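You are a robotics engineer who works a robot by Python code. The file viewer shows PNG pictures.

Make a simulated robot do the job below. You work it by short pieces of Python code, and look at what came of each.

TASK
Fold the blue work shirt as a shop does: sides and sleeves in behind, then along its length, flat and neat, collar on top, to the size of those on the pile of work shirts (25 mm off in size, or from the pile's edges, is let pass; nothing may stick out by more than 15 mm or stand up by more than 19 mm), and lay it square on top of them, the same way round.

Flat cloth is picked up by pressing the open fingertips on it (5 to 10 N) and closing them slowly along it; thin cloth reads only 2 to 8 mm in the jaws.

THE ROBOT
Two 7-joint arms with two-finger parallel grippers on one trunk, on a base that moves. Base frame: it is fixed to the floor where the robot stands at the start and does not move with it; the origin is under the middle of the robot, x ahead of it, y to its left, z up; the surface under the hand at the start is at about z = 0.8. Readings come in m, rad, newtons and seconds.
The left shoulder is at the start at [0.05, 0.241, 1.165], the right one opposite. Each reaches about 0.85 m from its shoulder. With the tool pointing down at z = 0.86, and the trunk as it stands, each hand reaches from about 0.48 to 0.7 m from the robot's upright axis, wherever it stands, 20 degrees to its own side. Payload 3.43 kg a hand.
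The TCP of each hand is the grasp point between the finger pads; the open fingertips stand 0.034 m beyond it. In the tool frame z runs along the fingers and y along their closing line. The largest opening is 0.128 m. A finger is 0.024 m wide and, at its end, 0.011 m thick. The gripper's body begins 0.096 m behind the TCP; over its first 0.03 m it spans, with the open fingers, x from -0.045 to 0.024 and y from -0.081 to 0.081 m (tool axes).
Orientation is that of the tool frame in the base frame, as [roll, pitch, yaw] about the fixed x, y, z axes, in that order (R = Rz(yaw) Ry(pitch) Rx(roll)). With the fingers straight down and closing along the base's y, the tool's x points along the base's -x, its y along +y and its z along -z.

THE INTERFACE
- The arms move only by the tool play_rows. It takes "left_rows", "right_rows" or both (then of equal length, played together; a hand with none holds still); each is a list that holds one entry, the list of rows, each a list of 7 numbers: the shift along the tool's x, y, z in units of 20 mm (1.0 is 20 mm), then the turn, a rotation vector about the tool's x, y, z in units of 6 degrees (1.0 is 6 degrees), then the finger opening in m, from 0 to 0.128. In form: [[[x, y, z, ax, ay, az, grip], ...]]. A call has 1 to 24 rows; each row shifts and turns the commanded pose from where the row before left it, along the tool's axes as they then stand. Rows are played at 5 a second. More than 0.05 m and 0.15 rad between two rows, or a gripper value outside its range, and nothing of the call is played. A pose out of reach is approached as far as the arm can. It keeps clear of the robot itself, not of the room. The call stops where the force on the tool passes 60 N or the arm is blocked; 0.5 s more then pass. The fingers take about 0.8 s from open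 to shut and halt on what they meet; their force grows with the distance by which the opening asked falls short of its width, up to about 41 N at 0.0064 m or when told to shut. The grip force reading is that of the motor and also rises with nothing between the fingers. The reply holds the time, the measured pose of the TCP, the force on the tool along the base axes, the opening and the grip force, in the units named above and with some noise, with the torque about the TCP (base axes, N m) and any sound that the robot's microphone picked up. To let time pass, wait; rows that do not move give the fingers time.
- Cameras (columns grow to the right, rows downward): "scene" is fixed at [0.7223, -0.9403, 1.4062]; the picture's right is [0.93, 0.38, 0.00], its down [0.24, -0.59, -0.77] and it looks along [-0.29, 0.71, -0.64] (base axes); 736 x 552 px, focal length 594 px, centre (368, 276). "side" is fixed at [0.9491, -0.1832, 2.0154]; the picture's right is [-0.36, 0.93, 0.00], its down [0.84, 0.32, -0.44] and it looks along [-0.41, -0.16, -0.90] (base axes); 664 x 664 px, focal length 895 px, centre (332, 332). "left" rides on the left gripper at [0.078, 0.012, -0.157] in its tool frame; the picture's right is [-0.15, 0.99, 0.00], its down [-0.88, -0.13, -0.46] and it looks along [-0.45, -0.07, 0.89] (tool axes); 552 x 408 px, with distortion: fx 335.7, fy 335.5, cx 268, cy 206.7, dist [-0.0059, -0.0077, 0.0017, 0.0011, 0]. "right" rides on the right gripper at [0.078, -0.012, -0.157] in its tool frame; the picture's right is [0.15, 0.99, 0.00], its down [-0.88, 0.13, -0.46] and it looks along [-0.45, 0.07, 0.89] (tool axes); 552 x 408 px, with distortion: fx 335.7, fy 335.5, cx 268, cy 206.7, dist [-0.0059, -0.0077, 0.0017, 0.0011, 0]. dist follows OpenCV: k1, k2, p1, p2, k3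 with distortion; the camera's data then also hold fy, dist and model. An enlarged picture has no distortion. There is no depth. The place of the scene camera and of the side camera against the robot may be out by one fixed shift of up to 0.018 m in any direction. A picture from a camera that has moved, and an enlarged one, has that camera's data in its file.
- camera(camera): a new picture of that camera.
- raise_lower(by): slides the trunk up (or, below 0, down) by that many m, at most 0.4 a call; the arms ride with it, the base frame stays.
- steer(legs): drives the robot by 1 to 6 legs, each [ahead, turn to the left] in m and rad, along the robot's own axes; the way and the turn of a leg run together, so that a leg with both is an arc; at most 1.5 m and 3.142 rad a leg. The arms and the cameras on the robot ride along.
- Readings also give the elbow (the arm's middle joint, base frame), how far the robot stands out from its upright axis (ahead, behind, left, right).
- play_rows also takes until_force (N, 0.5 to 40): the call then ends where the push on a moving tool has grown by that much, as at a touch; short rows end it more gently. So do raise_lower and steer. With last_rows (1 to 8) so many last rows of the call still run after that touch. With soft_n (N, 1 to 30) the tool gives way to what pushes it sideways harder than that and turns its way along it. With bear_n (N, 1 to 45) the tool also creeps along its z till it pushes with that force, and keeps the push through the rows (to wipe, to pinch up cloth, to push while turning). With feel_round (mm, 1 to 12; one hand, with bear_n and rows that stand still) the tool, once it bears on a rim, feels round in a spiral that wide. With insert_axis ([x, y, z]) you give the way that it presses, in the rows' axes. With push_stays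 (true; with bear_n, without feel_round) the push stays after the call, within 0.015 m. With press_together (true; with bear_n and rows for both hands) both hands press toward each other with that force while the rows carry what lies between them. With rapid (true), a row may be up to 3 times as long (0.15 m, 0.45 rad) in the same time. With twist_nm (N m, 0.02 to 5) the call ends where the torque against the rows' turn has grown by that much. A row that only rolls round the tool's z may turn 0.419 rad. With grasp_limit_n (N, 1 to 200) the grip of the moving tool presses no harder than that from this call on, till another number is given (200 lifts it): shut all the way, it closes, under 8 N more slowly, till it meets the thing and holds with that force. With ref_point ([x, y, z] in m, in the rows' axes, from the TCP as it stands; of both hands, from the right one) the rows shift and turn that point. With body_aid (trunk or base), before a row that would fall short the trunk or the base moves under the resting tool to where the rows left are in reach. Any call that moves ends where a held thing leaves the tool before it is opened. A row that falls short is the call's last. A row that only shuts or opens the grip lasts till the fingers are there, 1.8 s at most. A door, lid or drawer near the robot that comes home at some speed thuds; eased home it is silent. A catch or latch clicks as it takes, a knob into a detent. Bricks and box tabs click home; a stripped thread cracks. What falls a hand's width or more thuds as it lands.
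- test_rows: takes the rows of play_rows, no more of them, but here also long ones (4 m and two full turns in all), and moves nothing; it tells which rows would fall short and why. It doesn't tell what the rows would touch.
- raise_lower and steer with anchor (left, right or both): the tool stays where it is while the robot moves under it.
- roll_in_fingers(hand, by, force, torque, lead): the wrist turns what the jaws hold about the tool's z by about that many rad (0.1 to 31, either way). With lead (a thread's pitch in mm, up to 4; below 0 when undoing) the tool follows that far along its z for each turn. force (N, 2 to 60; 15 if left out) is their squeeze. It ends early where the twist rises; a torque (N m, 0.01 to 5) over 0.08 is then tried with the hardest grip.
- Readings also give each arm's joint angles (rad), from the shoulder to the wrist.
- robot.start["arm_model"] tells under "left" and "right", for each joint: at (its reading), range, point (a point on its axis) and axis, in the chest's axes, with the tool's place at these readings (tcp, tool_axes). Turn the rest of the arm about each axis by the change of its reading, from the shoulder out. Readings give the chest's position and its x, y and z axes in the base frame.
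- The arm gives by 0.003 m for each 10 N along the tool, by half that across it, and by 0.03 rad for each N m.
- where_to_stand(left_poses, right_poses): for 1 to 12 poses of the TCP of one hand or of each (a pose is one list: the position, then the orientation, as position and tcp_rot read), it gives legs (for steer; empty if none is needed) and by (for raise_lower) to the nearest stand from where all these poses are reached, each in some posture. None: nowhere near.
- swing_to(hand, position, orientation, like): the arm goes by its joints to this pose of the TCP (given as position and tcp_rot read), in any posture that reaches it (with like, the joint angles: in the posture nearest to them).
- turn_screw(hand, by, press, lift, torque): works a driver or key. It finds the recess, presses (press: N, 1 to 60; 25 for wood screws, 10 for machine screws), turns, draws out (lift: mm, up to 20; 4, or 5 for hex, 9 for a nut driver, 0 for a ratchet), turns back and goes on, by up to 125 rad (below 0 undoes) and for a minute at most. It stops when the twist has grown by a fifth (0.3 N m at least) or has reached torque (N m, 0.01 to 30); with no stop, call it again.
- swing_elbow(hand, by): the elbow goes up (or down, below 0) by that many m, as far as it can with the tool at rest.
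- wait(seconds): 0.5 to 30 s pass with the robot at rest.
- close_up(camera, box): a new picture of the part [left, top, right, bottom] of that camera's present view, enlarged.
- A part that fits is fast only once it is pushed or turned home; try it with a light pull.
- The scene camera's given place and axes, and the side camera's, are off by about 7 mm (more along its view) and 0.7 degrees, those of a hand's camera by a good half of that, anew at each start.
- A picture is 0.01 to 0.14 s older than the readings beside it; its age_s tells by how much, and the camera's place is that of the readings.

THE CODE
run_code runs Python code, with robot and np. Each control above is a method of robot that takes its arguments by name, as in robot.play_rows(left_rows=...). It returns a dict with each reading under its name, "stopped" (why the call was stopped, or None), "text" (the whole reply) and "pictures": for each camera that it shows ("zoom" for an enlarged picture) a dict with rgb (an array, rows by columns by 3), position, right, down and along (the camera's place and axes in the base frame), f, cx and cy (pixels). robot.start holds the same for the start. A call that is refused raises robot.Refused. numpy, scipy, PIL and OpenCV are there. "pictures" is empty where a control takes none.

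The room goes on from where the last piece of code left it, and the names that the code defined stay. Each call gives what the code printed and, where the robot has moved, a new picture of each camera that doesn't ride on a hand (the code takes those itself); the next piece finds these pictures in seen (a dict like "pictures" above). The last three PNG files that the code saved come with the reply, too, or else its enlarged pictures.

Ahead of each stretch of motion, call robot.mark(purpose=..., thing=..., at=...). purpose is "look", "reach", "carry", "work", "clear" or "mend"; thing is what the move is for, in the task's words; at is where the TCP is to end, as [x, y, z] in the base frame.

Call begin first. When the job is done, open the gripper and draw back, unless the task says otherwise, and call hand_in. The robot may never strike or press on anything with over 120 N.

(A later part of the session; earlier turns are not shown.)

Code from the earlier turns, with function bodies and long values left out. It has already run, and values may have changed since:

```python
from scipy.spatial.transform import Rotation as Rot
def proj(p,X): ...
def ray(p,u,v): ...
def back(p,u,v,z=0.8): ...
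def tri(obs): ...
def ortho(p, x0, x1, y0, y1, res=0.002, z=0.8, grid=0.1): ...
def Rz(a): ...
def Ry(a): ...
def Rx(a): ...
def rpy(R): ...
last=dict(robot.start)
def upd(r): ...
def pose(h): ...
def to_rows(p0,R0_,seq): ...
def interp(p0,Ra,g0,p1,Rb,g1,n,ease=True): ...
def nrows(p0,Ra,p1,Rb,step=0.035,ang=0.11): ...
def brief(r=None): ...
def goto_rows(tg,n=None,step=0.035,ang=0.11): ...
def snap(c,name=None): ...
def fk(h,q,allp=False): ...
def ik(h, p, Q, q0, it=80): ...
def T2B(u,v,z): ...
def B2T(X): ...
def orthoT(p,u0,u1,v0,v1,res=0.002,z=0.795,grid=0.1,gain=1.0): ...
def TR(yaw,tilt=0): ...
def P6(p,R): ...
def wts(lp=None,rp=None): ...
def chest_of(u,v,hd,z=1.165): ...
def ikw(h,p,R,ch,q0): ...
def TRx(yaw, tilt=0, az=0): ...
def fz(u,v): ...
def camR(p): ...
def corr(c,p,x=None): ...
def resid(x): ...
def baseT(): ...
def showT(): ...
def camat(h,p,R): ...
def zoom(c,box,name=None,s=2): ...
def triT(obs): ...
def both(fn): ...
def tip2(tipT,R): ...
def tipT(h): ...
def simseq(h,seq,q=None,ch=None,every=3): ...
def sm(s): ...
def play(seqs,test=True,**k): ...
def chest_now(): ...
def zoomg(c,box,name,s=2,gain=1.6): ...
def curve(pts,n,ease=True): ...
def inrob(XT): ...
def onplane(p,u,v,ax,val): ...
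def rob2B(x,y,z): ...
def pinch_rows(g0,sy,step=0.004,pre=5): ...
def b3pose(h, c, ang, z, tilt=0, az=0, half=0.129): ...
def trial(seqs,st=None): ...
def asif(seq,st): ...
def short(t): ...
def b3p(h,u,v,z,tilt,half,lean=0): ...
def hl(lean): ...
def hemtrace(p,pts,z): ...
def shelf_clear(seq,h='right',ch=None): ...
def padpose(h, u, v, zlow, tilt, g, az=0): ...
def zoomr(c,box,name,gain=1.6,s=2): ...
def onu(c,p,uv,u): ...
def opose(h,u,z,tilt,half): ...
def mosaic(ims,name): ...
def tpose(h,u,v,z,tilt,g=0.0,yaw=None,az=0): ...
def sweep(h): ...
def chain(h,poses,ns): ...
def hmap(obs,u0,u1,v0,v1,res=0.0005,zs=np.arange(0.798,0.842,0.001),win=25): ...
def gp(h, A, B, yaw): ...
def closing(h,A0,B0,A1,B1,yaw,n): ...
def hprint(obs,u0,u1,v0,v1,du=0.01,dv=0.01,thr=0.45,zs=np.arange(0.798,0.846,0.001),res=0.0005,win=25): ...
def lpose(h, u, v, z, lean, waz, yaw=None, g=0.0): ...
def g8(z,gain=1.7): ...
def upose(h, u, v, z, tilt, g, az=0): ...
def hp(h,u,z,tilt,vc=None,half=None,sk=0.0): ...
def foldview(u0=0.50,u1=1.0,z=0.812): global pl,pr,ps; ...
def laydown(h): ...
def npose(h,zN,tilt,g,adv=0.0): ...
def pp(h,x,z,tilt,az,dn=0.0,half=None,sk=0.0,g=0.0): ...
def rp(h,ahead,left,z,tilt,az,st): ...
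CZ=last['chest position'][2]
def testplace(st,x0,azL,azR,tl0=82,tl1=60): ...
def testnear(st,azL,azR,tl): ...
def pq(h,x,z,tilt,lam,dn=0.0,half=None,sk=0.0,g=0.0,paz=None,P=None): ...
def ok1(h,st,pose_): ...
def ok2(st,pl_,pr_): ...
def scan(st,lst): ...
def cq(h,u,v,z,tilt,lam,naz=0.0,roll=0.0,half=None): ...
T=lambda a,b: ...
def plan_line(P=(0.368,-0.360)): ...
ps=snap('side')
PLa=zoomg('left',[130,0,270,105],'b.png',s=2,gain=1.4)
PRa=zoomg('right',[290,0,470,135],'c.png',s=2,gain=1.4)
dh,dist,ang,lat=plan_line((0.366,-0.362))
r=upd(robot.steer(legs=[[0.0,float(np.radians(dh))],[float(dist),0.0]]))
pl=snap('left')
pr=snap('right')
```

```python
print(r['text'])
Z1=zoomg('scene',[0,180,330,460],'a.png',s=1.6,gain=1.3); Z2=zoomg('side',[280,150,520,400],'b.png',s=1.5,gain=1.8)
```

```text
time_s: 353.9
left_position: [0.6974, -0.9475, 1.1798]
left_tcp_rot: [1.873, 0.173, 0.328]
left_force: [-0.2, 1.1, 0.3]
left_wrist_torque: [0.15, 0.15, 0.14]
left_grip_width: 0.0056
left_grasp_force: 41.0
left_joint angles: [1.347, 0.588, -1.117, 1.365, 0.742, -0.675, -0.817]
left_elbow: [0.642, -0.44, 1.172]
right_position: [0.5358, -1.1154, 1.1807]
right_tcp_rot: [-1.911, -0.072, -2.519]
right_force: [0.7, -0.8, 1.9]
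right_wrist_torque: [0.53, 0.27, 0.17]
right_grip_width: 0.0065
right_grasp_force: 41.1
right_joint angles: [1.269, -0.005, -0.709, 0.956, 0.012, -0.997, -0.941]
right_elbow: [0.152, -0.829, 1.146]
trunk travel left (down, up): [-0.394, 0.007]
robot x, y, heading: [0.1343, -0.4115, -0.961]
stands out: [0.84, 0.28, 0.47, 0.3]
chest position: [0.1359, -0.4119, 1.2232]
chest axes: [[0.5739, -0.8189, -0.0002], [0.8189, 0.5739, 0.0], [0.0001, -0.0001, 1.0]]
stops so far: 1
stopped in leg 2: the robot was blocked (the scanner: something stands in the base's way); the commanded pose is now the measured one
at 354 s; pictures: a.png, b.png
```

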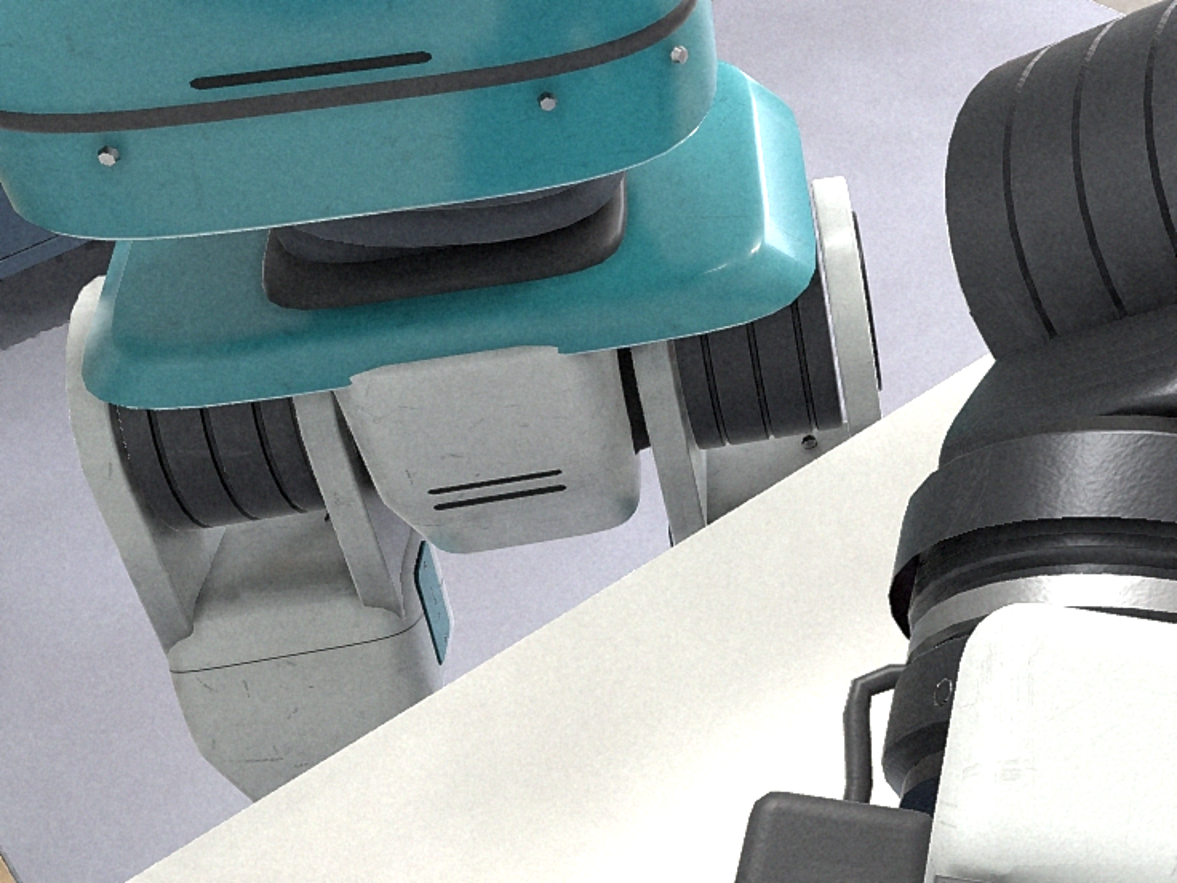

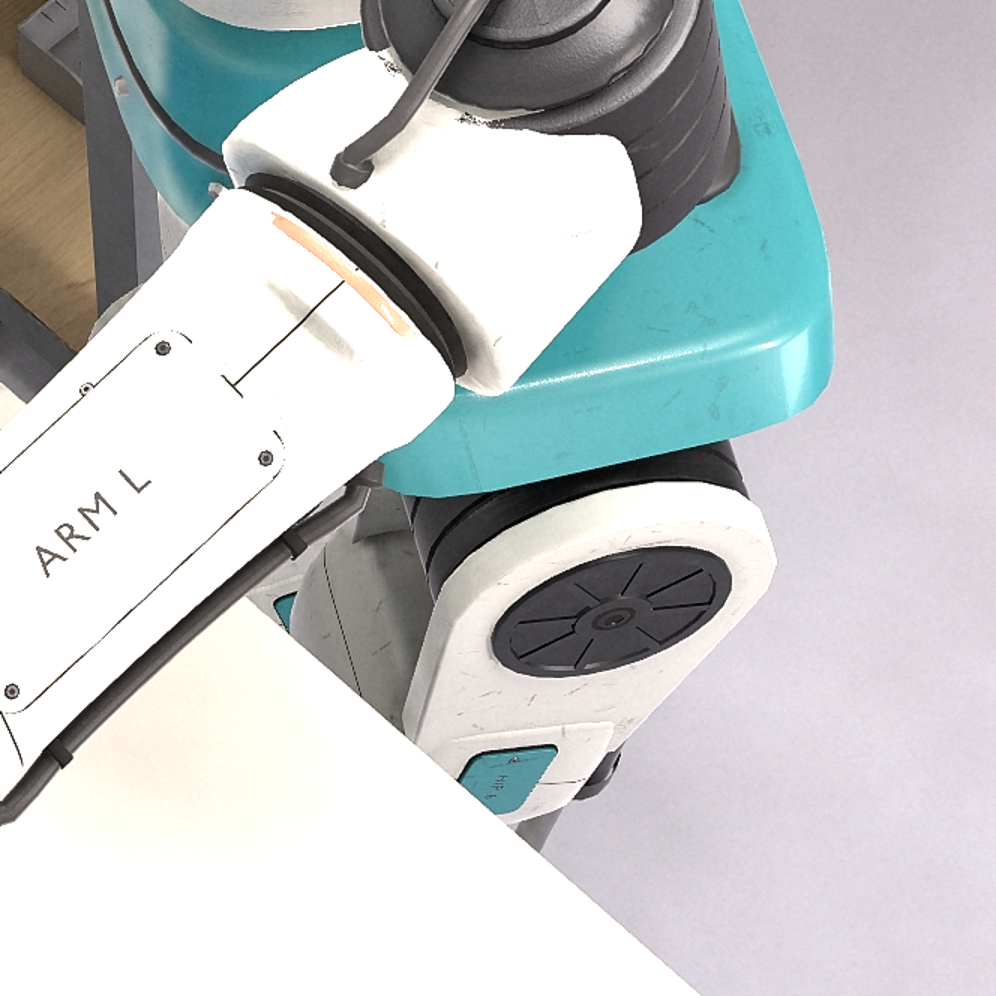

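```python
T=lambda a,b:triT([('scene',Z1,a[0]/1.6,a[1]/1.6),('side',Z2,b[0]/1.5,b[1]/1.5)])
st=baseT()
def toRob(X):
    d=np.array(X[:2])-st[:2]; c,s=np.cos(np.radians(st[2])),np.sin(np.radians(st[2])); return np.round([d@[c,s],d@[-s,c],X[2]],3)
for n,a,b in[('plate corner',(795,303),(400,495)),('hip centre',(868,300),(612,617)),('cover top',(830,180),(735,510))]:
    X=T(a,b); print(n,X,toRob(X[0]))
def P6(p): return np.r_[p[0],Rot.from_matrix(p[1]).as_euler('xyz')].tolist()
w=robot.where_to_stand(left_poses=[P6(pq('left',-0.02,1.11,80,50))],right_poses=[P6(pq('right',-0.02,1.11,80,28))]); print(w['text'])
w=robot.where_to_stand(left_poses=[P6(pq('left',0.29,0.85,35,28))],right_poses=[P6(pq('right',0.29,0.85,35,16))]); print(w['text'])
w=robot.where_to_stand(right_poses=[P6(pq('right',0.0,0.85,0,0))]); print(w['text'])
w=robot.where_to_stand(right_poses=[P6(pq('right',0.15,0.85,0,0))]); print(w['text'])
```

```text
plate corner (array([ 0.4162, -0.2178,  0.8345]), [[0.6, 0.3], [0.1, -1.0]]) [0.055 0.154 0.834]
hip centre (array([ 0.3654, -0.1455,  0.7641]), [[0.3, 0.1], [0.1, -0.6]]) [-0.026  0.189  0.764]
cover top (array([ 0.319 , -0.1299,  0.812 ]), [[0.1, 0.0], [-0.0, -0.3]]) [-0.074  0.179  0.812]
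legs: None
by: None
legs: None
by: None
legs: None
by: None
legs: None
by: None
at 354 s; pictures: scene, side
```

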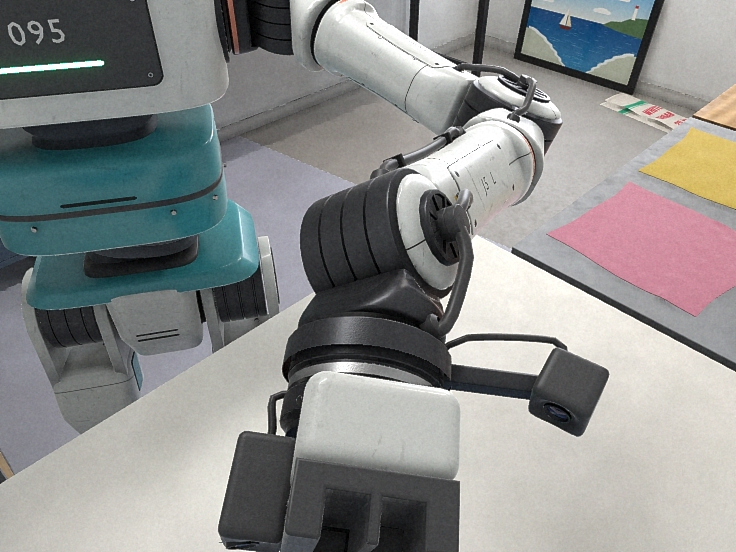

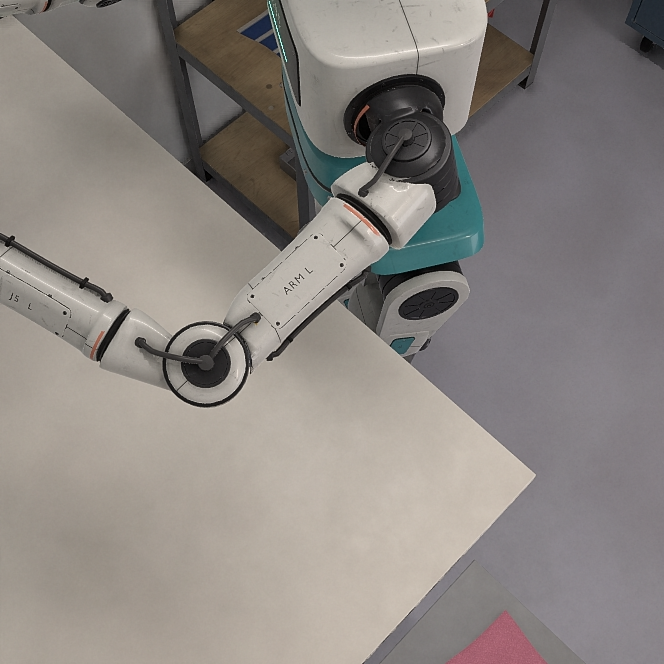

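```python
def stand_of(w):
    if w['legs'] is None: return None
    u,v,hd=baseT(); hd=np.radians(hd)
    for a,t in w['legs']:
        n=50
        for i in range(n): hd+=t/n/2; u+=a/n*np.cos(hd); v+=a/n*np.sin(hd); hd+=t/n/2
    return round(u,3),round(v,3),round(np.degrees(hd),1),w['by'],np.round(w['legs'],2).tolist()
for x in(0.3,0.25,0.2,0.15,0.1,0.05,0.0):
    w=robot.where_to_stand(left_poses=[P6(pq('left',x,1.11,80,50))],right_poses=[P6(pq('right',x,1.11,80,35))]); print('both',x,stand_of(w))
for x in(0.2,0.15,0.1,0.05,0.0,-0.03):
    w=robot.where_to_stand(right_poses=[P6(pq('right',x,1.11,80,35))]); print('right',x,stand_of(w))
for u in(1.1,1.15,1.2,1.25,1.3):
    w=robot.where_to_stand(left_poses=[P6(tpose('left',u,0.0,1.15,85))],right_poses=[P6(tpose('right',u,-0.3,1.15,85))]); print('ahead',u,stand_of(w))
```

```text
both 0.3 (np.float64(0.29), np.float64(-0.321), np.float64(-31.1), 0.0, [])
both 0.25 None
both 0.2 None
both 0.15 None
both 0.1 None
both 0.05 None
both 0.0 None
right 0.2 (np.float64(0.29), np.float64(-0.321), np.float64(-1.1), 0.0, [[0.0, 0.52]])
right 0.15 (np.float64(0.29), np.float64(-0.321), np.float64(-1.1), 0.0, [[0.0, 0.52]])
right 0.1 None
right 0.05 None
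right 0.0 None
right -0.03 None
ahead 1.1 (np.float64(0.329), np.float64(-0.257), np.float64(-1.1), 0.0, [[0.0, -1.57], [-0.08, 0.0], [0.0, 2.09]])
ahead 1.15 (np.float64(0.342), np.float64(-0.09), np.float64(-1.1), 0.0, [[0.0, -1.25], [-0.24, 0.0], [0.0, 1.77]])
ahead 1.2 (np.float64(0.342), np.float64(-0.09), np.float64(-1.1), 0.0, [[0.0, -1.25], [-0.24, 0.0], [0.0, 1.77]])
ahead 1.25 None
ahead 1.3 None
at 354 s; pictures: scene, side
```

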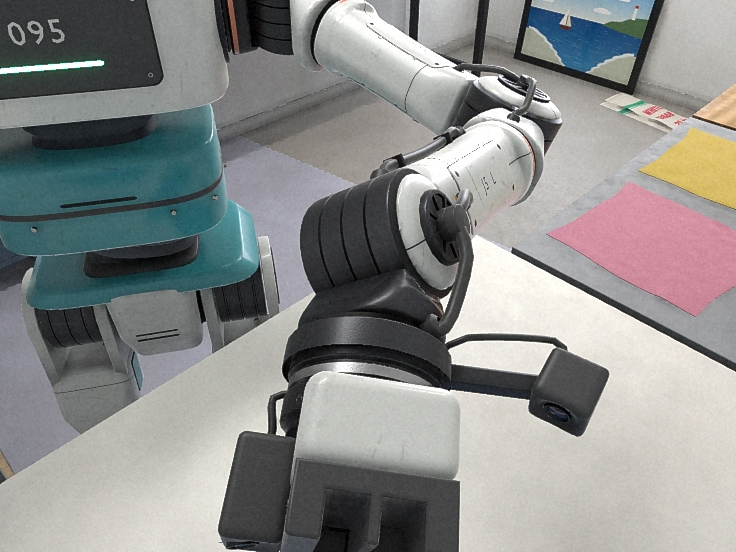

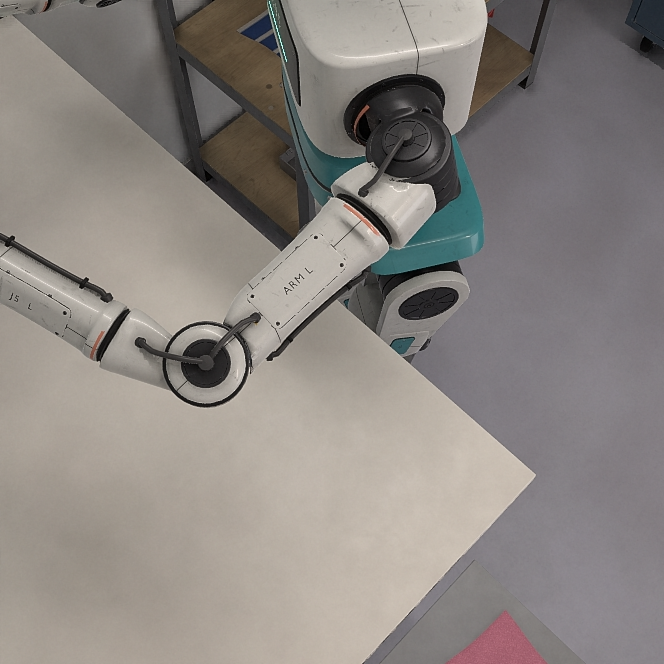

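```python
showT()
print(last['text'] if 'text' in last else last.keys())
```

```text
t 353.9 stopped stopped in leg 2: the robot was blocked (the scanner: something stands in the base's way); the commanded pose is now the measured one base (np.float64(0.29), np.float64(-0.321), np.float64(-31.1)) chest z 1.2232 out [0.84, 0.28, 0.47, 0.3]
  left [ 1.0225 -0.5819  1.1798] z [ 0.61 -0.74 -0.29] y [ 0.32 -0.11  0.94] F [-0.6  0.9  0.3] w 0.0056 gf 41.0 el [ 0.77 -0.14  1.17] q [ 1.35  0.59 -1.12  1.36  0.74 -0.68 -0.82]
  right [ 0.9432 -0.801   1.1807] z [ 0.8  -0.5  -0.33] y [-0.32  0.11 -0.94] F [ 1.  -0.4  1.9] w 0.0065 gf 41.1 el [ 0.48 -0.7   1.15] q [ 1.27 -0.   -0.71  0.96  0.01 -1.   -0.94]
time_s: 353.9
left_position: [0.6974, -0.9475, 1.1798]
left_tcp_rot: [1.873, 0.173, 0.328]
left_force: [-0.2, 1.1, 0.3]
left_wrist_torque: [0.15, 0.15, 0.14]
left_grip_width: 0.0056
left_grasp_force: 41.0
left_joint angles: [1.347, 0.588, -1.117, 1.365, 0.742, -0.675, -0.817]
left_elbow: [0.642, -0.44, 1.172]
right_position: [0.5358, -1.1154, 1.1807]
right_tcp_rot: [-1.911, -0.072, -2.519]
right_force: [0.7, -0.8, 1.9]
right_wrist_torque: [0.53, 0.27, 0.17]
right_grip_width: 0.0065
right_grasp_force: 41.1
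right_joint angles: [1.269, -0.005, -0.709, 0.956, 0.012, -0.997, -0.941]
right_elbow: [0.152, -0.829, 1.146]
trunk travel left (down, up): [-0.394, 0.007]
robot x, y, heading: [0.1343, -0.4115, -0.961]
stands out: [0.84, 0.28, 0.47, 0.3]
chest position: [0.1359, -0.4119, 1.2232]
chest axes: [[0.5739, -0.8189, -0.0002], [0.8189, 0.5739, 0.0], [0.0001, -0.0001, 1.0]]
stops so far: 1
stopped in leg 2: the robot was blocked (the scanner: something stands in the base's way); the commanded pose is now the measured one
at 354 s; pictures: none, as the robot has not moved
```

```python
from PIL import Image
pics={c:robot.camera(camera=c)['pictures'][c] for c in ['scene','side','left','right']}
Image.fromarray(pics['scene']['rgb']).save('a.png'); Image.fromarray(pics['side']['rgb']).save('b.png')
Image.fromarray(np.hstack([pics['left']['rgb'],pics['right']['rgb']])).save('c.png')
print(robot.start['text'])
```

```text
time_s: 0.0
left_position: [0.4384, -0.0446, 1.0854]
left_tcp_rot: [-3.141, 0.0, -3.14]
left_force: [0.0, 0.0, 0.0]
left_wrist_torque: [0.0, 0.0, 0.0]
left_grip_width: 0.128
left_grasp_force: 0.0
left_joint angles: [1.881, 0.044, -1.47, 1.318, -1.295, 1.754, -1.826]
left_elbow: [0.345, 0.235, 1.262]
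right_position: [0.3495, -0.4585, 1.0385]
right_tcp_rot: [3.142, 0.0, -3.142]
right_force: [0.0, 0.0, 0.0]
right_wrist_torque: [0.0, 0.0, 0.0]
right_grip_width: 0.128
right_grasp_force: 0.0
right_joint angles: [2.335, 1.525, -1.998, 1.906, 1.717, -1.878, 0.394]
right_elbow: [0.079, -0.55, 1.181]
trunk travel left (down, up): [-0.336, 0.065]
robot x, y, heading: [0.0016, -0.0019, -0.003]
stands out: [0.48, 0.28, 0.3, 0.61]
chest position: [-0.0, 0.0, 1.1649]
chest axes: [[1.0, 0.0, 0.0], [0.0, 1.0, 0.0], [0.0, 0.0, 1.0]]
at 354 s; pictures: a.png, b.png, c.png
```

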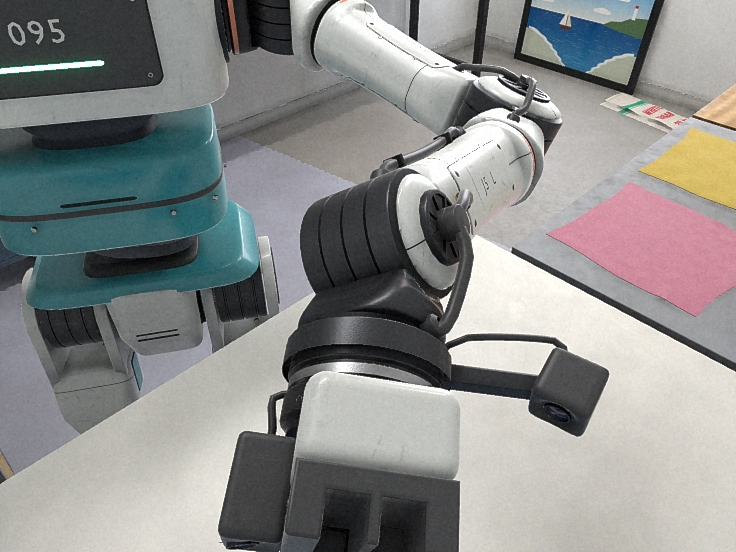

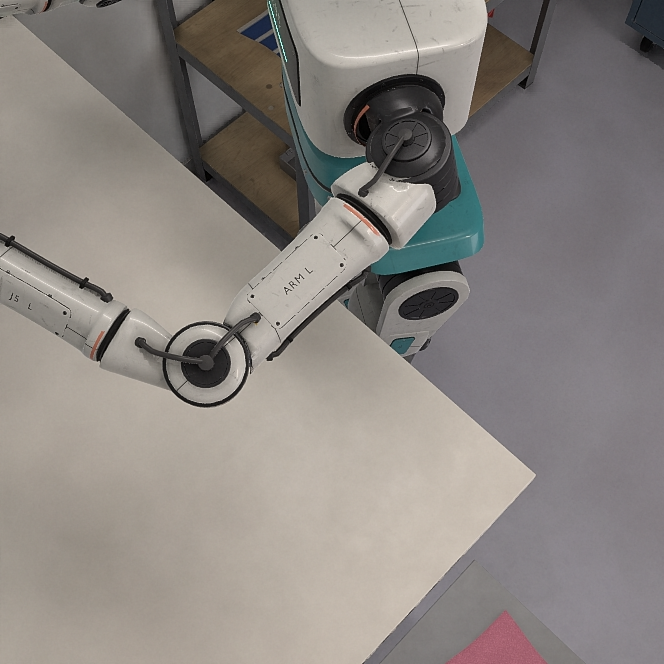

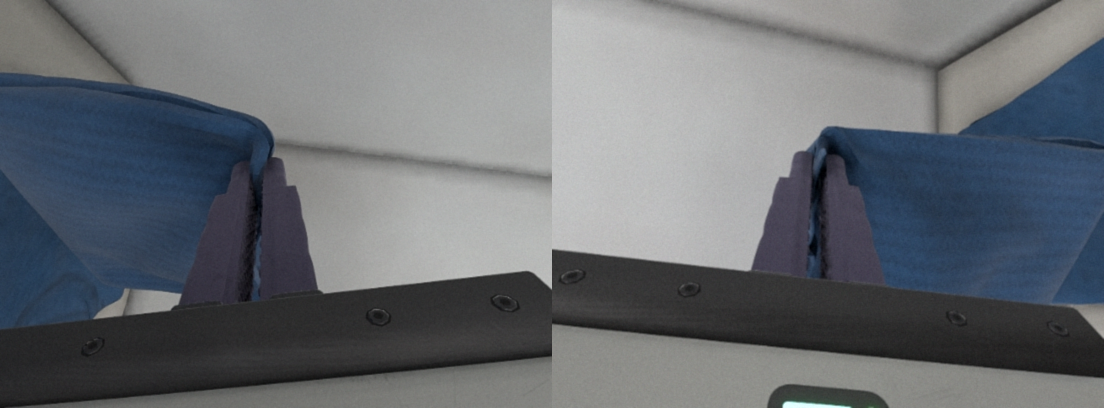

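```python
z1=zoomg('side',[150,60,350,260],'a.png',s=1.3,gain=2.0)
z2=zoomg('side',[320,200,520,400],'b.png',s=1.3,gain=1.8)
z3=zoomg('scene',[0,170,340,500],'c.png',s=1.3,gain=1.2)
print(z1['rgb'].shape)
```

```text
(664, 664, 3)
at 354 s; pictures: a.png, b.png, c.png
```

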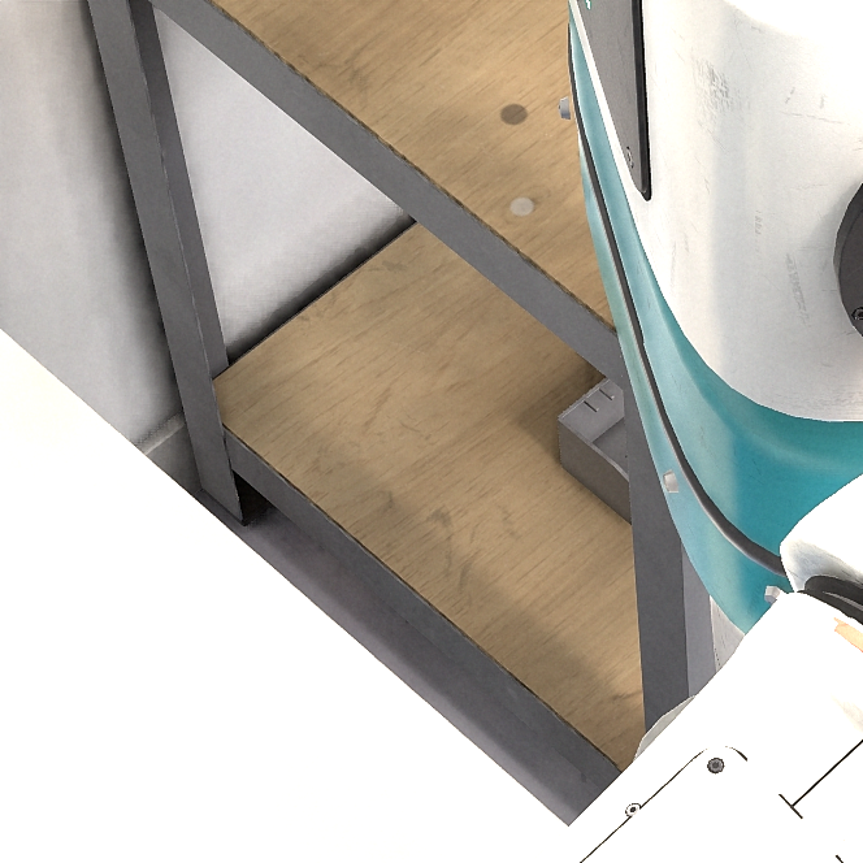

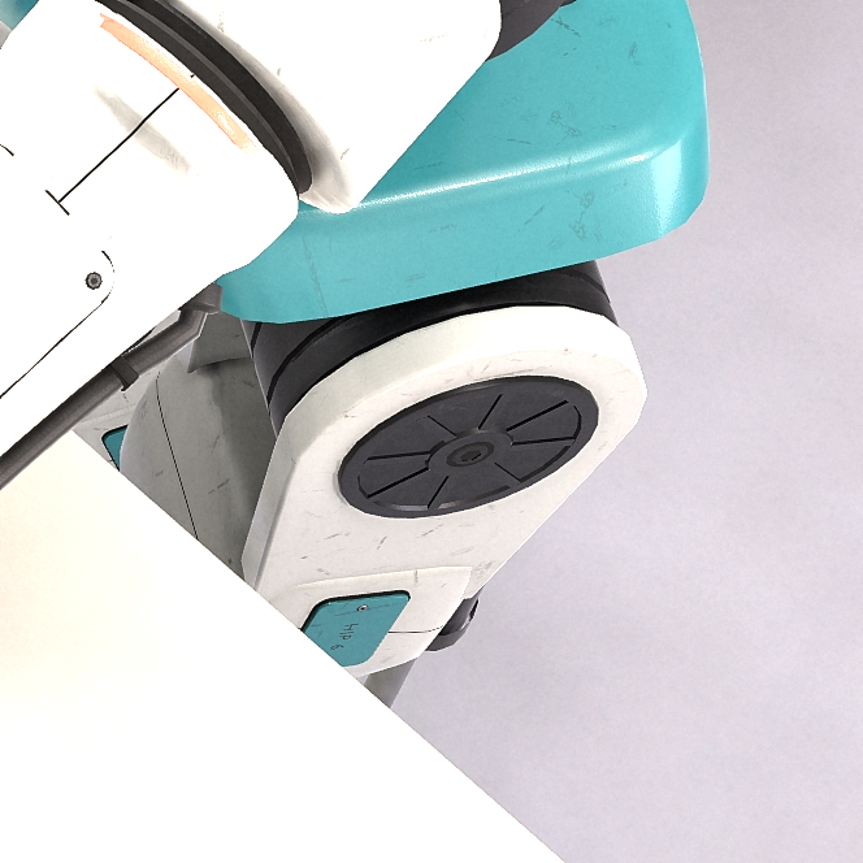

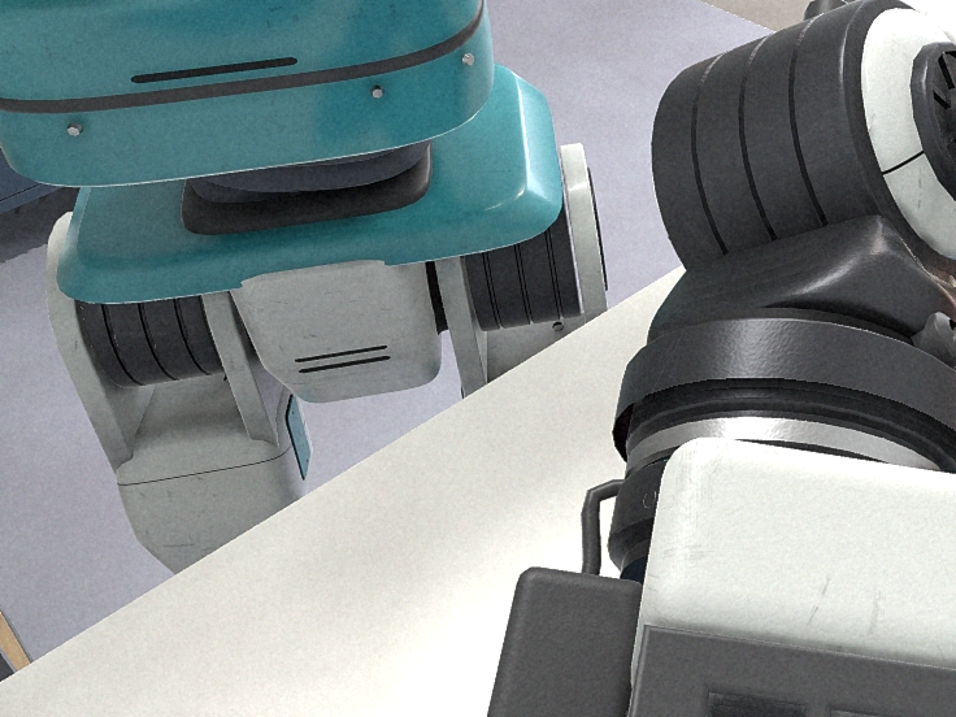

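```python
cur={h:(*pose(h),0.0) for h in('left','right')}
for st in [(0.29,-0.321,-25),(0.29,-0.321,-18),(0.29,-0.321,-12),(0.29,-0.321,-5),(0.33,-0.33,-12),(0.37,-0.338,-12),(0.40,-0.345,-12)]:
    print(st, short(trial({h:[cur[h]] for h in cur},(*st,CZ)))[:300])
```

```text
(0.29, -0.321, -25) every row is in reach
(0.29, -0.321, -18) every row is in reach
(0.29, -0.321, -12) every row is in reach
(0.29, -0.321, -5) left hand would fall short: row 1 (row 1: the arm would meet the robot's body; short by 0.005 m and 0.0 rad; no clear posture reaches the last pose from here; it does with the base 0.1 m ahead and 0.0 to the left and the trunk moved by -0.15)
(0.33, -0.33, -12) every row is in reach
(0.37, -0.338, -12) every row is in reach
(0.4, -0.345, -12) every row is in reach
at 354 s; pictures: scene, side
```

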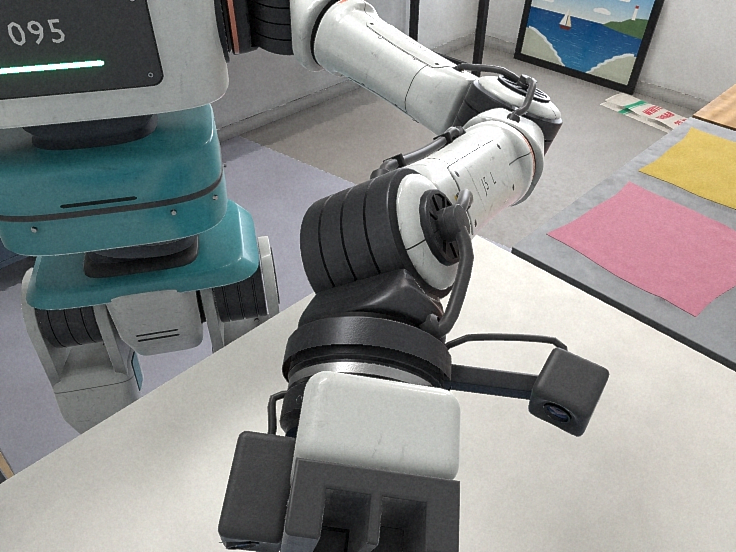

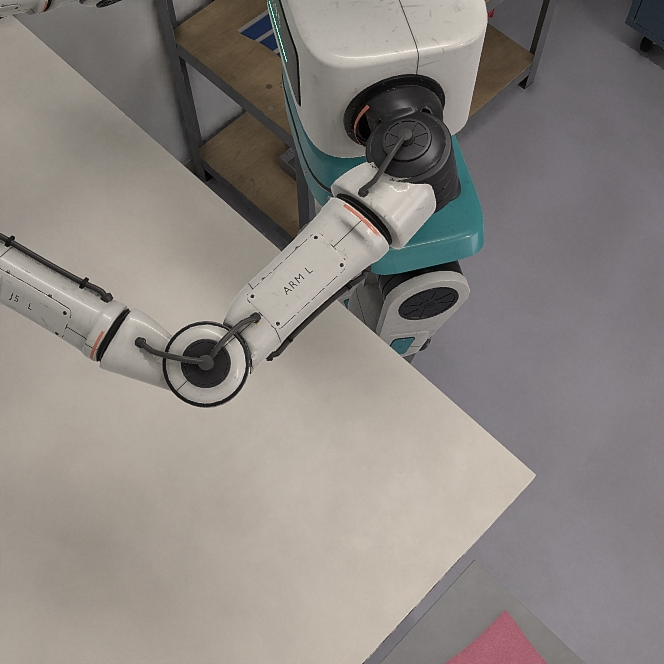

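```python
robot.mark(purpose='carry',thing='blue work shirt',at=[float(x) for x in pose('right')[0]])
r=upd(robot.steer(legs=[[0,np.radians(9)],[0.085,np.radians(10)]],anchor='both'))
showT(); print(r['stopped'])
```

```text
t 358.7 stopped stopped in leg 2: the robot was blocked (the scanner: something stands in the base's way); the commanded pose is now the measured one base (np.float64(0.318), np.float64(-0.331), np.float64(-18.9)) chest z 1.2232 out [0.78, 0.28, 0.39, 0.41]
  left [ 1.0223 -0.582   1.1798] z [ 0.61 -0.74 -0.29] y [ 0.32 -0.11  0.94] F [-0.2  1.2 -0.1] w 0.0056 gf 41.4 el [ 0.75 -0.15  1.18] q [ 1.39  0.29 -1.16  1.22  0.78 -0.63 -0.9 ]
  right [ 0.9423 -0.8019  1.1796] z [ 0.8  -0.5  -0.33] y [-0.32  0.11 -0.94] F [-0.3  0.4  1.5] w 0.0065 gf 40.8 el [ 0.51 -0.75  1.09] q [ 1.06  0.35 -0.6   1.48  0.02 -1.27 -0.92]
stopped in leg 2: the robot was blocked (the scanner: something stands in the base's way); the commanded pose is now the measured one
at 359 s; pictures: scene, side
```

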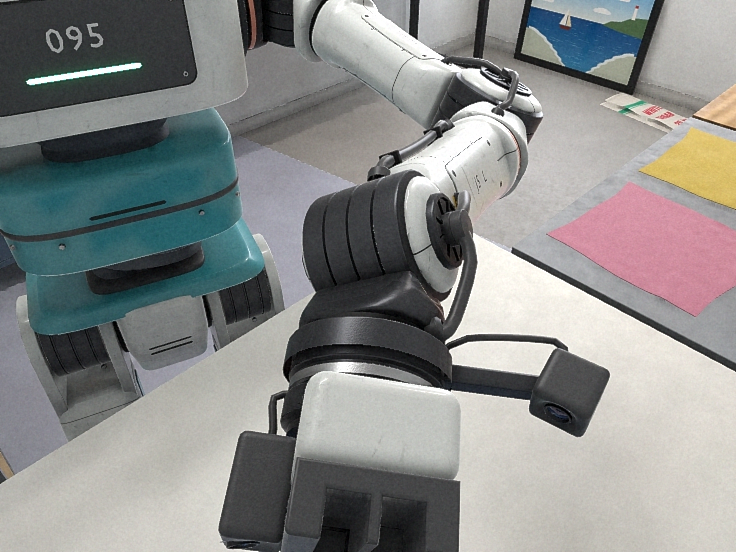

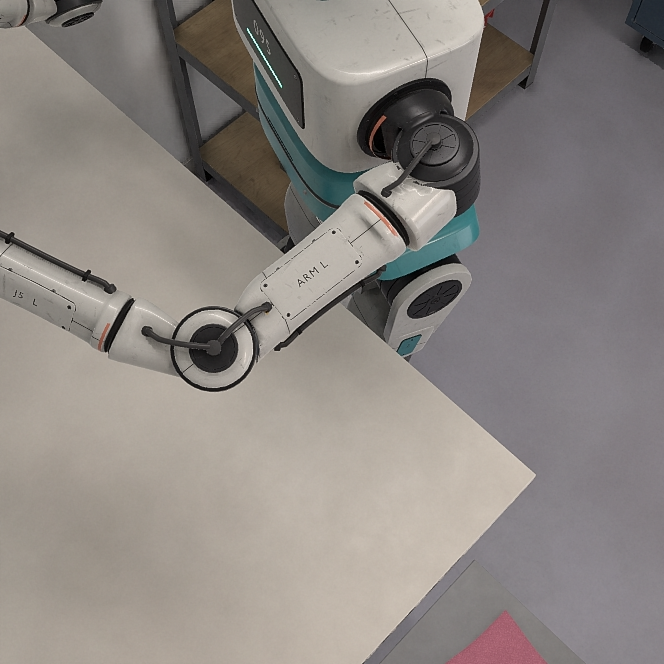

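```python
import time
def pin(st,rr=0.83):
    c,s=np.cos(np.radians(st[2])),np.sin(np.radians(st[2])); out={}
    for h,sg in(('left',1),('right',-1)):
        L=[]
        for az in (0,70*sg,-15*sg,110*sg):
            a=np.radians(az); ah=0.05+rr*np.cos(a); le=sg*0.241+rr*np.sin(a)
            L.append(P6(rp(h,ah,le,1.2,88,az,st)))
        out[h+'_poses']=L
    return out
u0,v0,h0=baseT(); c,s=np.cos(np.radians(h0)),np.sin(np.radians(h0))
for a,l,dh in [(0,0,0),(0,0,15),(0,-0.075,0),(0,-0.075,15),(0,-0.075,30),(0.075,-0.075,15),(0.075,-0.15,15),(-0.075,0,15)]:
    st=(u0+c*a-s*l,v0+s*a+c*l,h0+dh); t0=time.time()
    w=robot.where_to_stand(**pin(st))
    print(np.round(st,3),'->',stand_of(w),round(time.time()-t0,1))
```

```text
[  0.318  -0.331 -18.9  ] -> (np.float64(0.318), np.float64(-0.331), np.float64(-18.9), 0.0, []) 0.1
[ 0.318 -0.331 -3.9  ] -> (np.float64(0.318), np.float64(-0.331), np.float64(-3.9), 0.0, [[0.0, 0.26]]) 0.1
[  0.294  -0.402 -18.9  ] -> None 0.1
[ 0.294 -0.402 -3.9  ] -> None 0.1
[ 0.294 -0.402 11.1  ] -> None 0.1
[ 0.365 -0.426 -3.9  ] -> None 0.1
[ 0.34  -0.497 -3.9  ] -> None 0.1
[ 0.247 -0.307 -3.9  ] -> (np.float64(0.247), np.float64(-0.307), np.float64(-3.9), 0.0, [[-0.08, 0.0], [0.0, 0.26]]) 0.1
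at 359 s; pictures: scene, side
```

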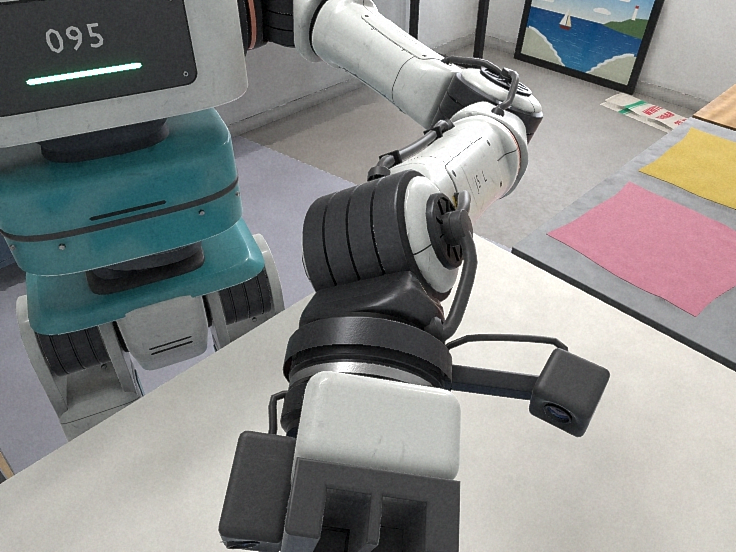

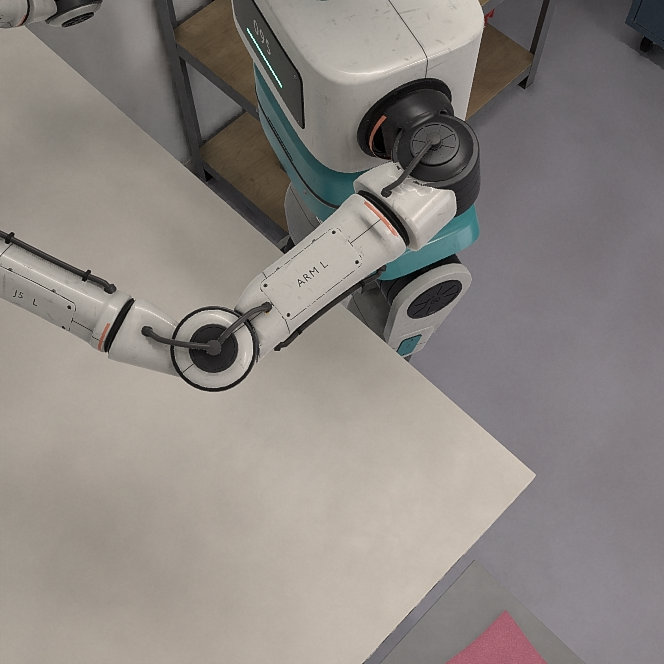

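```python
def okst(st):
    w=robot.where_to_stand(**pin(st)); s_=stand_of(w)
    if s_ is None: return 0
    return 1 if (abs(s_[0]-st[0])<0.01 and abs(s_[1]-st[1])<0.01 and abs((s_[2]-st[2]+180)%360-180)<2) else 2
pts=[]
for i in range(-12,3):
    for j in range(-6,8):
        a,l=i*0.075,j*0.075; pts.append((u0+c*a-s*l,v0+s*a+c*l,i,j))
print('shelf face')
res=[]
for u,v,i,j in sorted(pts,key=lambda p:p[1]):
    if -0.5<u<0.31 and -0.46<v<-0.27:
        d=np.hypot(max(u-0.165,0),v+0.638)
        res.append((round(d,3),round(u,3),round(v,3),[okst((u,v,h0+dh)) for dh in(-60,-30,0,15,45,105)]))
for r_ in sorted(res): print(r_)
print('table')
for u,v,i,j in sorted(pts,key=lambda p:p[0]):
    if 0.26<u<0.43 and -0.34<v<0.1:
        print(round(u,3),round(v,3),[okst((u,v,h0+dh)) for dh in(-45,-30,-15,0,15,30,45)])
```

```text
shelf face
(np.float64(0.191), np.float64(-0.039), np.float64(-0.447), [0, 0, 0, 0, 0, 0])
(np.float64(0.192), np.float64(0.198), np.float64(-0.449), [0, 0, 0, 0, 0, 0])
(np.float64(0.193), np.float64(-0.276), np.float64(-0.445), [0, 0, 0, 0, 0, 0])
(np.float64(0.214), np.float64(0.127), np.float64(-0.424), [0, 0, 0, 0, 0, 0])
(np.float64(0.216), np.float64(-0.11), np.float64(-0.422), [0, 0, 0, 0, 0, 0])
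(np.float64(0.218), np.float64(-0.347), np.float64(-0.42), [0, 0, 0, 0, 0, 0])
(np.float64(0.238), np.float64(0.057), np.float64(-0.4), [0, 0, 0, 0, 0, 0])
(np.float64(0.24), np.float64(-0.181), np.float64(-0.398), [0, 0, 0, 0, 0, 0])
(np.float64(0.242), np.float64(-0.418), np.float64(-0.396), [0, 0, 0, 0, 0, 0])
(np.float64(0.262), np.float64(-0.014), np.float64(-0.376), [0, 0, 0, 0, 0, 0])
(np.float64(0.264), np.float64(-0.252), np.float64(-0.374), [0, 0, 0, 0, 0, 0])
(np.float64(0.266), np.float64(-0.489), np.float64(-0.372), [0, 0, 0, 0, 0, 0])
(np.float64(0.267), np.float64(0.223), np.float64(-0.378), [0, 0, 0, 0, 0, 0])
(np.float64(0.269), np.float64(0.294), np.float64(-0.402), [0, 0, 0, 0, 0, 0])
(np.float64(0.285), np.float64(0.152), np.float64(-0.353), [0, 0, 0, 0, 0, 0])
(np.float64(0.287), np.float64(-0.085), np.float64(-0.351), [0, 0, 0, 0, 0, 0])
(np.float64(0.288), np.float64(-0.323), np.float64(-0.35), [0, 0, 0, 0, 0, 0])
(np.float64(0.309), np.float64(0.081), np.float64(-0.329), [1, 1, 1, 1, 0, 0])
(np.float64(0.311), np.float64(-0.156), np.float64(-0.327), [1, 1, 1, 1, 0, 0])
(np.float64(0.313), np.float64(-0.393), np.float64(-0.325), [1, 1, 1, 1, 0, 0])
(np.float64(0.333), np.float64(0.01), np.float64(-0.305), [1, 1, 1, 1, 0, 0])
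(np.float64(0.335), np.float64(-0.227), np.float64(-0.303), [1, 1, 1, 1, 0, 0])
(np.float64(0.337), np.float64(-0.464), np.float64(-0.301), [1, 1, 1, 1, 0, 0])
(np.float64(0.341), np.float64(0.247), np.float64(-0.307), [1, 1, 1, 1, 0, 0])
(np.float64(0.356), np.float64(0.176), np.float64(-0.282), [1, 1, 1, 1, 0, 0])
(np.float64(0.358), np.float64(-0.061), np.float64(-0.28), [1, 1, 1, 1, 0, 0])
(np.float64(0.359), np.float64(-0.298), np.float64(-0.279), [1, 1, 1, 1, 0, 0])
table
0.271 -0.236 [0, 0, 1, 1, 1, 1, 0]
0.273 0.001 [0, 0, 1, 1, 1, 1, 0]
0.296 -0.165 [0, 0, 0, 1, 1, 1, 0]
0.298 0.072 [0, 0, 0, 1, 1, 1, 0]
0.318 -0.331 [0, 0, 0, 1, 1, 1, 0]
0.32 -0.094 [0, 0, 0, 0, 1, 1, 0]
0.342 -0.26 [0, 0, 0, 0, 1, 0, 0]
0.344 -0.023 [0, 0, 0, 0, 0, 0, 0]
0.367 -0.189 [0, 0, 0, 0, 0, 0, 0]
0.369 0.048 [0, 0, 0, 0, 0, 0, 0]
0.391 -0.118 [0, 0, 0, 0, 0, 0, 0]
0.413 -0.284 [0, 0, 0, 0, 0, 0, 0]
0.415 -0.047 [0, 0, 0, 0, 0, 0, 0]
at 359 s; pictures: scene, side
```

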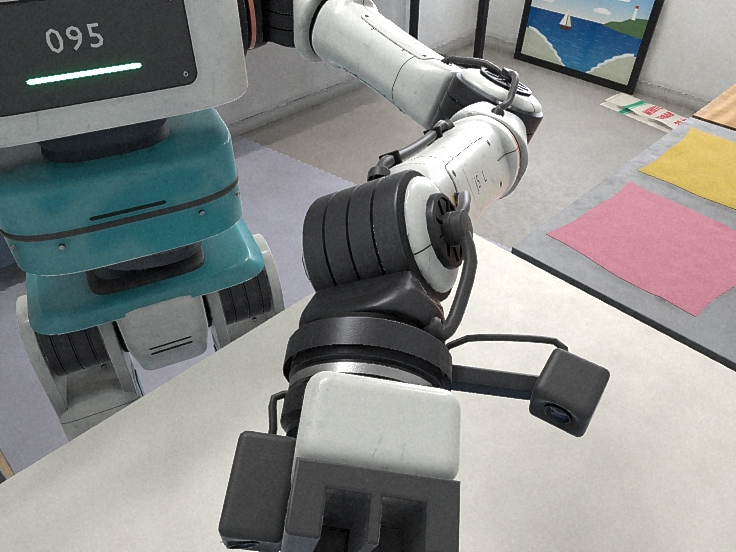

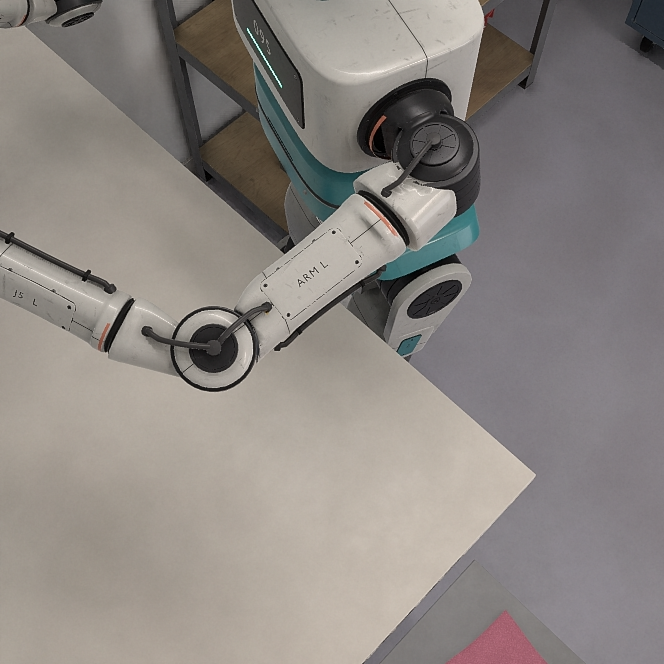

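```python
pic=corr('scene',robot.camera(camera='scene')['pictures']['scene'])
def ray(p,px):
    d=np.array(p['along'])+np.array(p['right'])*(px[0]-p['cx'])/p['f']+np.array(p['down'])*(px[1]-p['cy'])/p['f']
    return np.array(p['position']),d
cc,C=chest_now()
for nm,px,ah in[('waist bottom',(130,266),0.14),('waist bottom',(130,266),0.12),('chest bottom',(130,140),0.14)]:
    o,d=ray(pic,px); t=(ah-(o-cc)@C[:,0])/(d@C[:,0]); X=o+t*d; print(nm,ah,(C.T@(X-cc)).round(3),X[2].round(3))
def ok3(st,pl_,pr_):
    seqs={h:[rp(h,0.62,sg*0.112,st[3]-0.22,25,0,st),rp(h,0.75,sg*0.112,st[3]-0.1,60,0,st),p] for h,sg,p in(('left',1,pl_),('right',-1,pr_))}
    t=trial(seqs,st); return 'left hand would' not in t,'right hand would' not in t,t
t0=time.time()
for st in [(0.335,-0.377,-12,CZ),(0.318,-0.372,-19,CZ),(0.305,-0.366,-24,CZ),(0.335,-0.377,-12,CZ-0.06),(0.318,-0.372,-19,CZ-0.06),(0.318,-0.331,-19,CZ-0.06)]:
    print(np.round(st,3))
    for tl in(35,50,62):
        L=[lam for lam in range(25,71,5) if ok3(st,pq('left',0.288,0.855,tl,lam),pq('right',0.288,0.855,tl,25))[0]]
        Rr=[lam for lam in range(5,46,10) if ok3(st,pq('left',0.288,0.855,tl,50),pq('right',0.288,0.855,tl,lam))[1]]
        print('  tilt',tl,'L',L,'R',Rr,round(time.time()-t0))
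```

```text
waist bottom 0.14 [ 0.14  -0.017 -0.253] 0.97
waist bottom 0.12 [ 0.12  -0.018 -0.268] 0.955
chest bottom 0.14 [ 0.14   0.022 -0.099] 1.124
[  0.335  -0.377 -12.      1.224]
  tilt 35 L [55, 60, 65, 70] R [5, 15, 25, 35, 45] 4
  tilt 50 L [60, 65, 70] R [5, 15, 25, 35, 45] 9
  tilt 62 L [65, 70] R [5, 15, 25, 35, 45] 14
[  0.318  -0.372 -19.      1.224]
  tilt 35 L [40, 45, 50, 55, 60, 65, 70] R [15, 25, 35, 45] 17
  tilt 50 L [45, 50, 55, 60, 65, 70] R [5, 15, 25, 35, 45] 20
  tilt 62 L [50, 55, 60, 65, 70] R [5, 15, 25, 35, 45] 23
[  0.305  -0.366 -24.      1.224]
  tilt 35 L [35, 40, 45, 50, 55, 60, 65, 70] R [25, 35, 45] 25
  tilt 50 L [40, 45, 50, 55, 60, 65, 70] R [15, 25, 35, 45] 27
  tilt 62 L [45, 50, 55, 60, 65, 70] R [15, 25, 35, 45] 30
[  0.335  -0.377 -12.      1.164]
  tilt 35 L [45, 50, 55, 60, 65, 70] R [5, 15, 25, 35, 45] 33
  tilt 50 L [50, 55, 60, 65, 70] R [5, 15, 25, 35, 45] 38
  tilt 62 L [55, 60, 65, 70] R [5, 15, 25, 35, 45] 42
[  0.318  -0.372 -19.      1.164]
  tilt 35 L [35, 40, 45, 50, 55, 60, 65, 70] R [15, 25, 35, 45] 45
  tilt 50 L [40, 45, 50, 55, 60, 65, 70] R [5, 15, 25, 35, 45] 47
  tilt 62 L [45, 50, 55, 60, 65, 70] R [5, 15, 25, 35, 45] 50
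[  0.318  -0.331 -19.      1.164]
  tilt 35 L [50, 55, 60, 65, 70] R [15, 25, 35, 45] 53
  tilt 50 L [55, 60, 65, 70] R [15, 25, 35, 45] 57
  tilt 62 L [55, 60, 65, 70] R [15, 25, 35, 45] 62
at 359 s; pictures: scene, side
```

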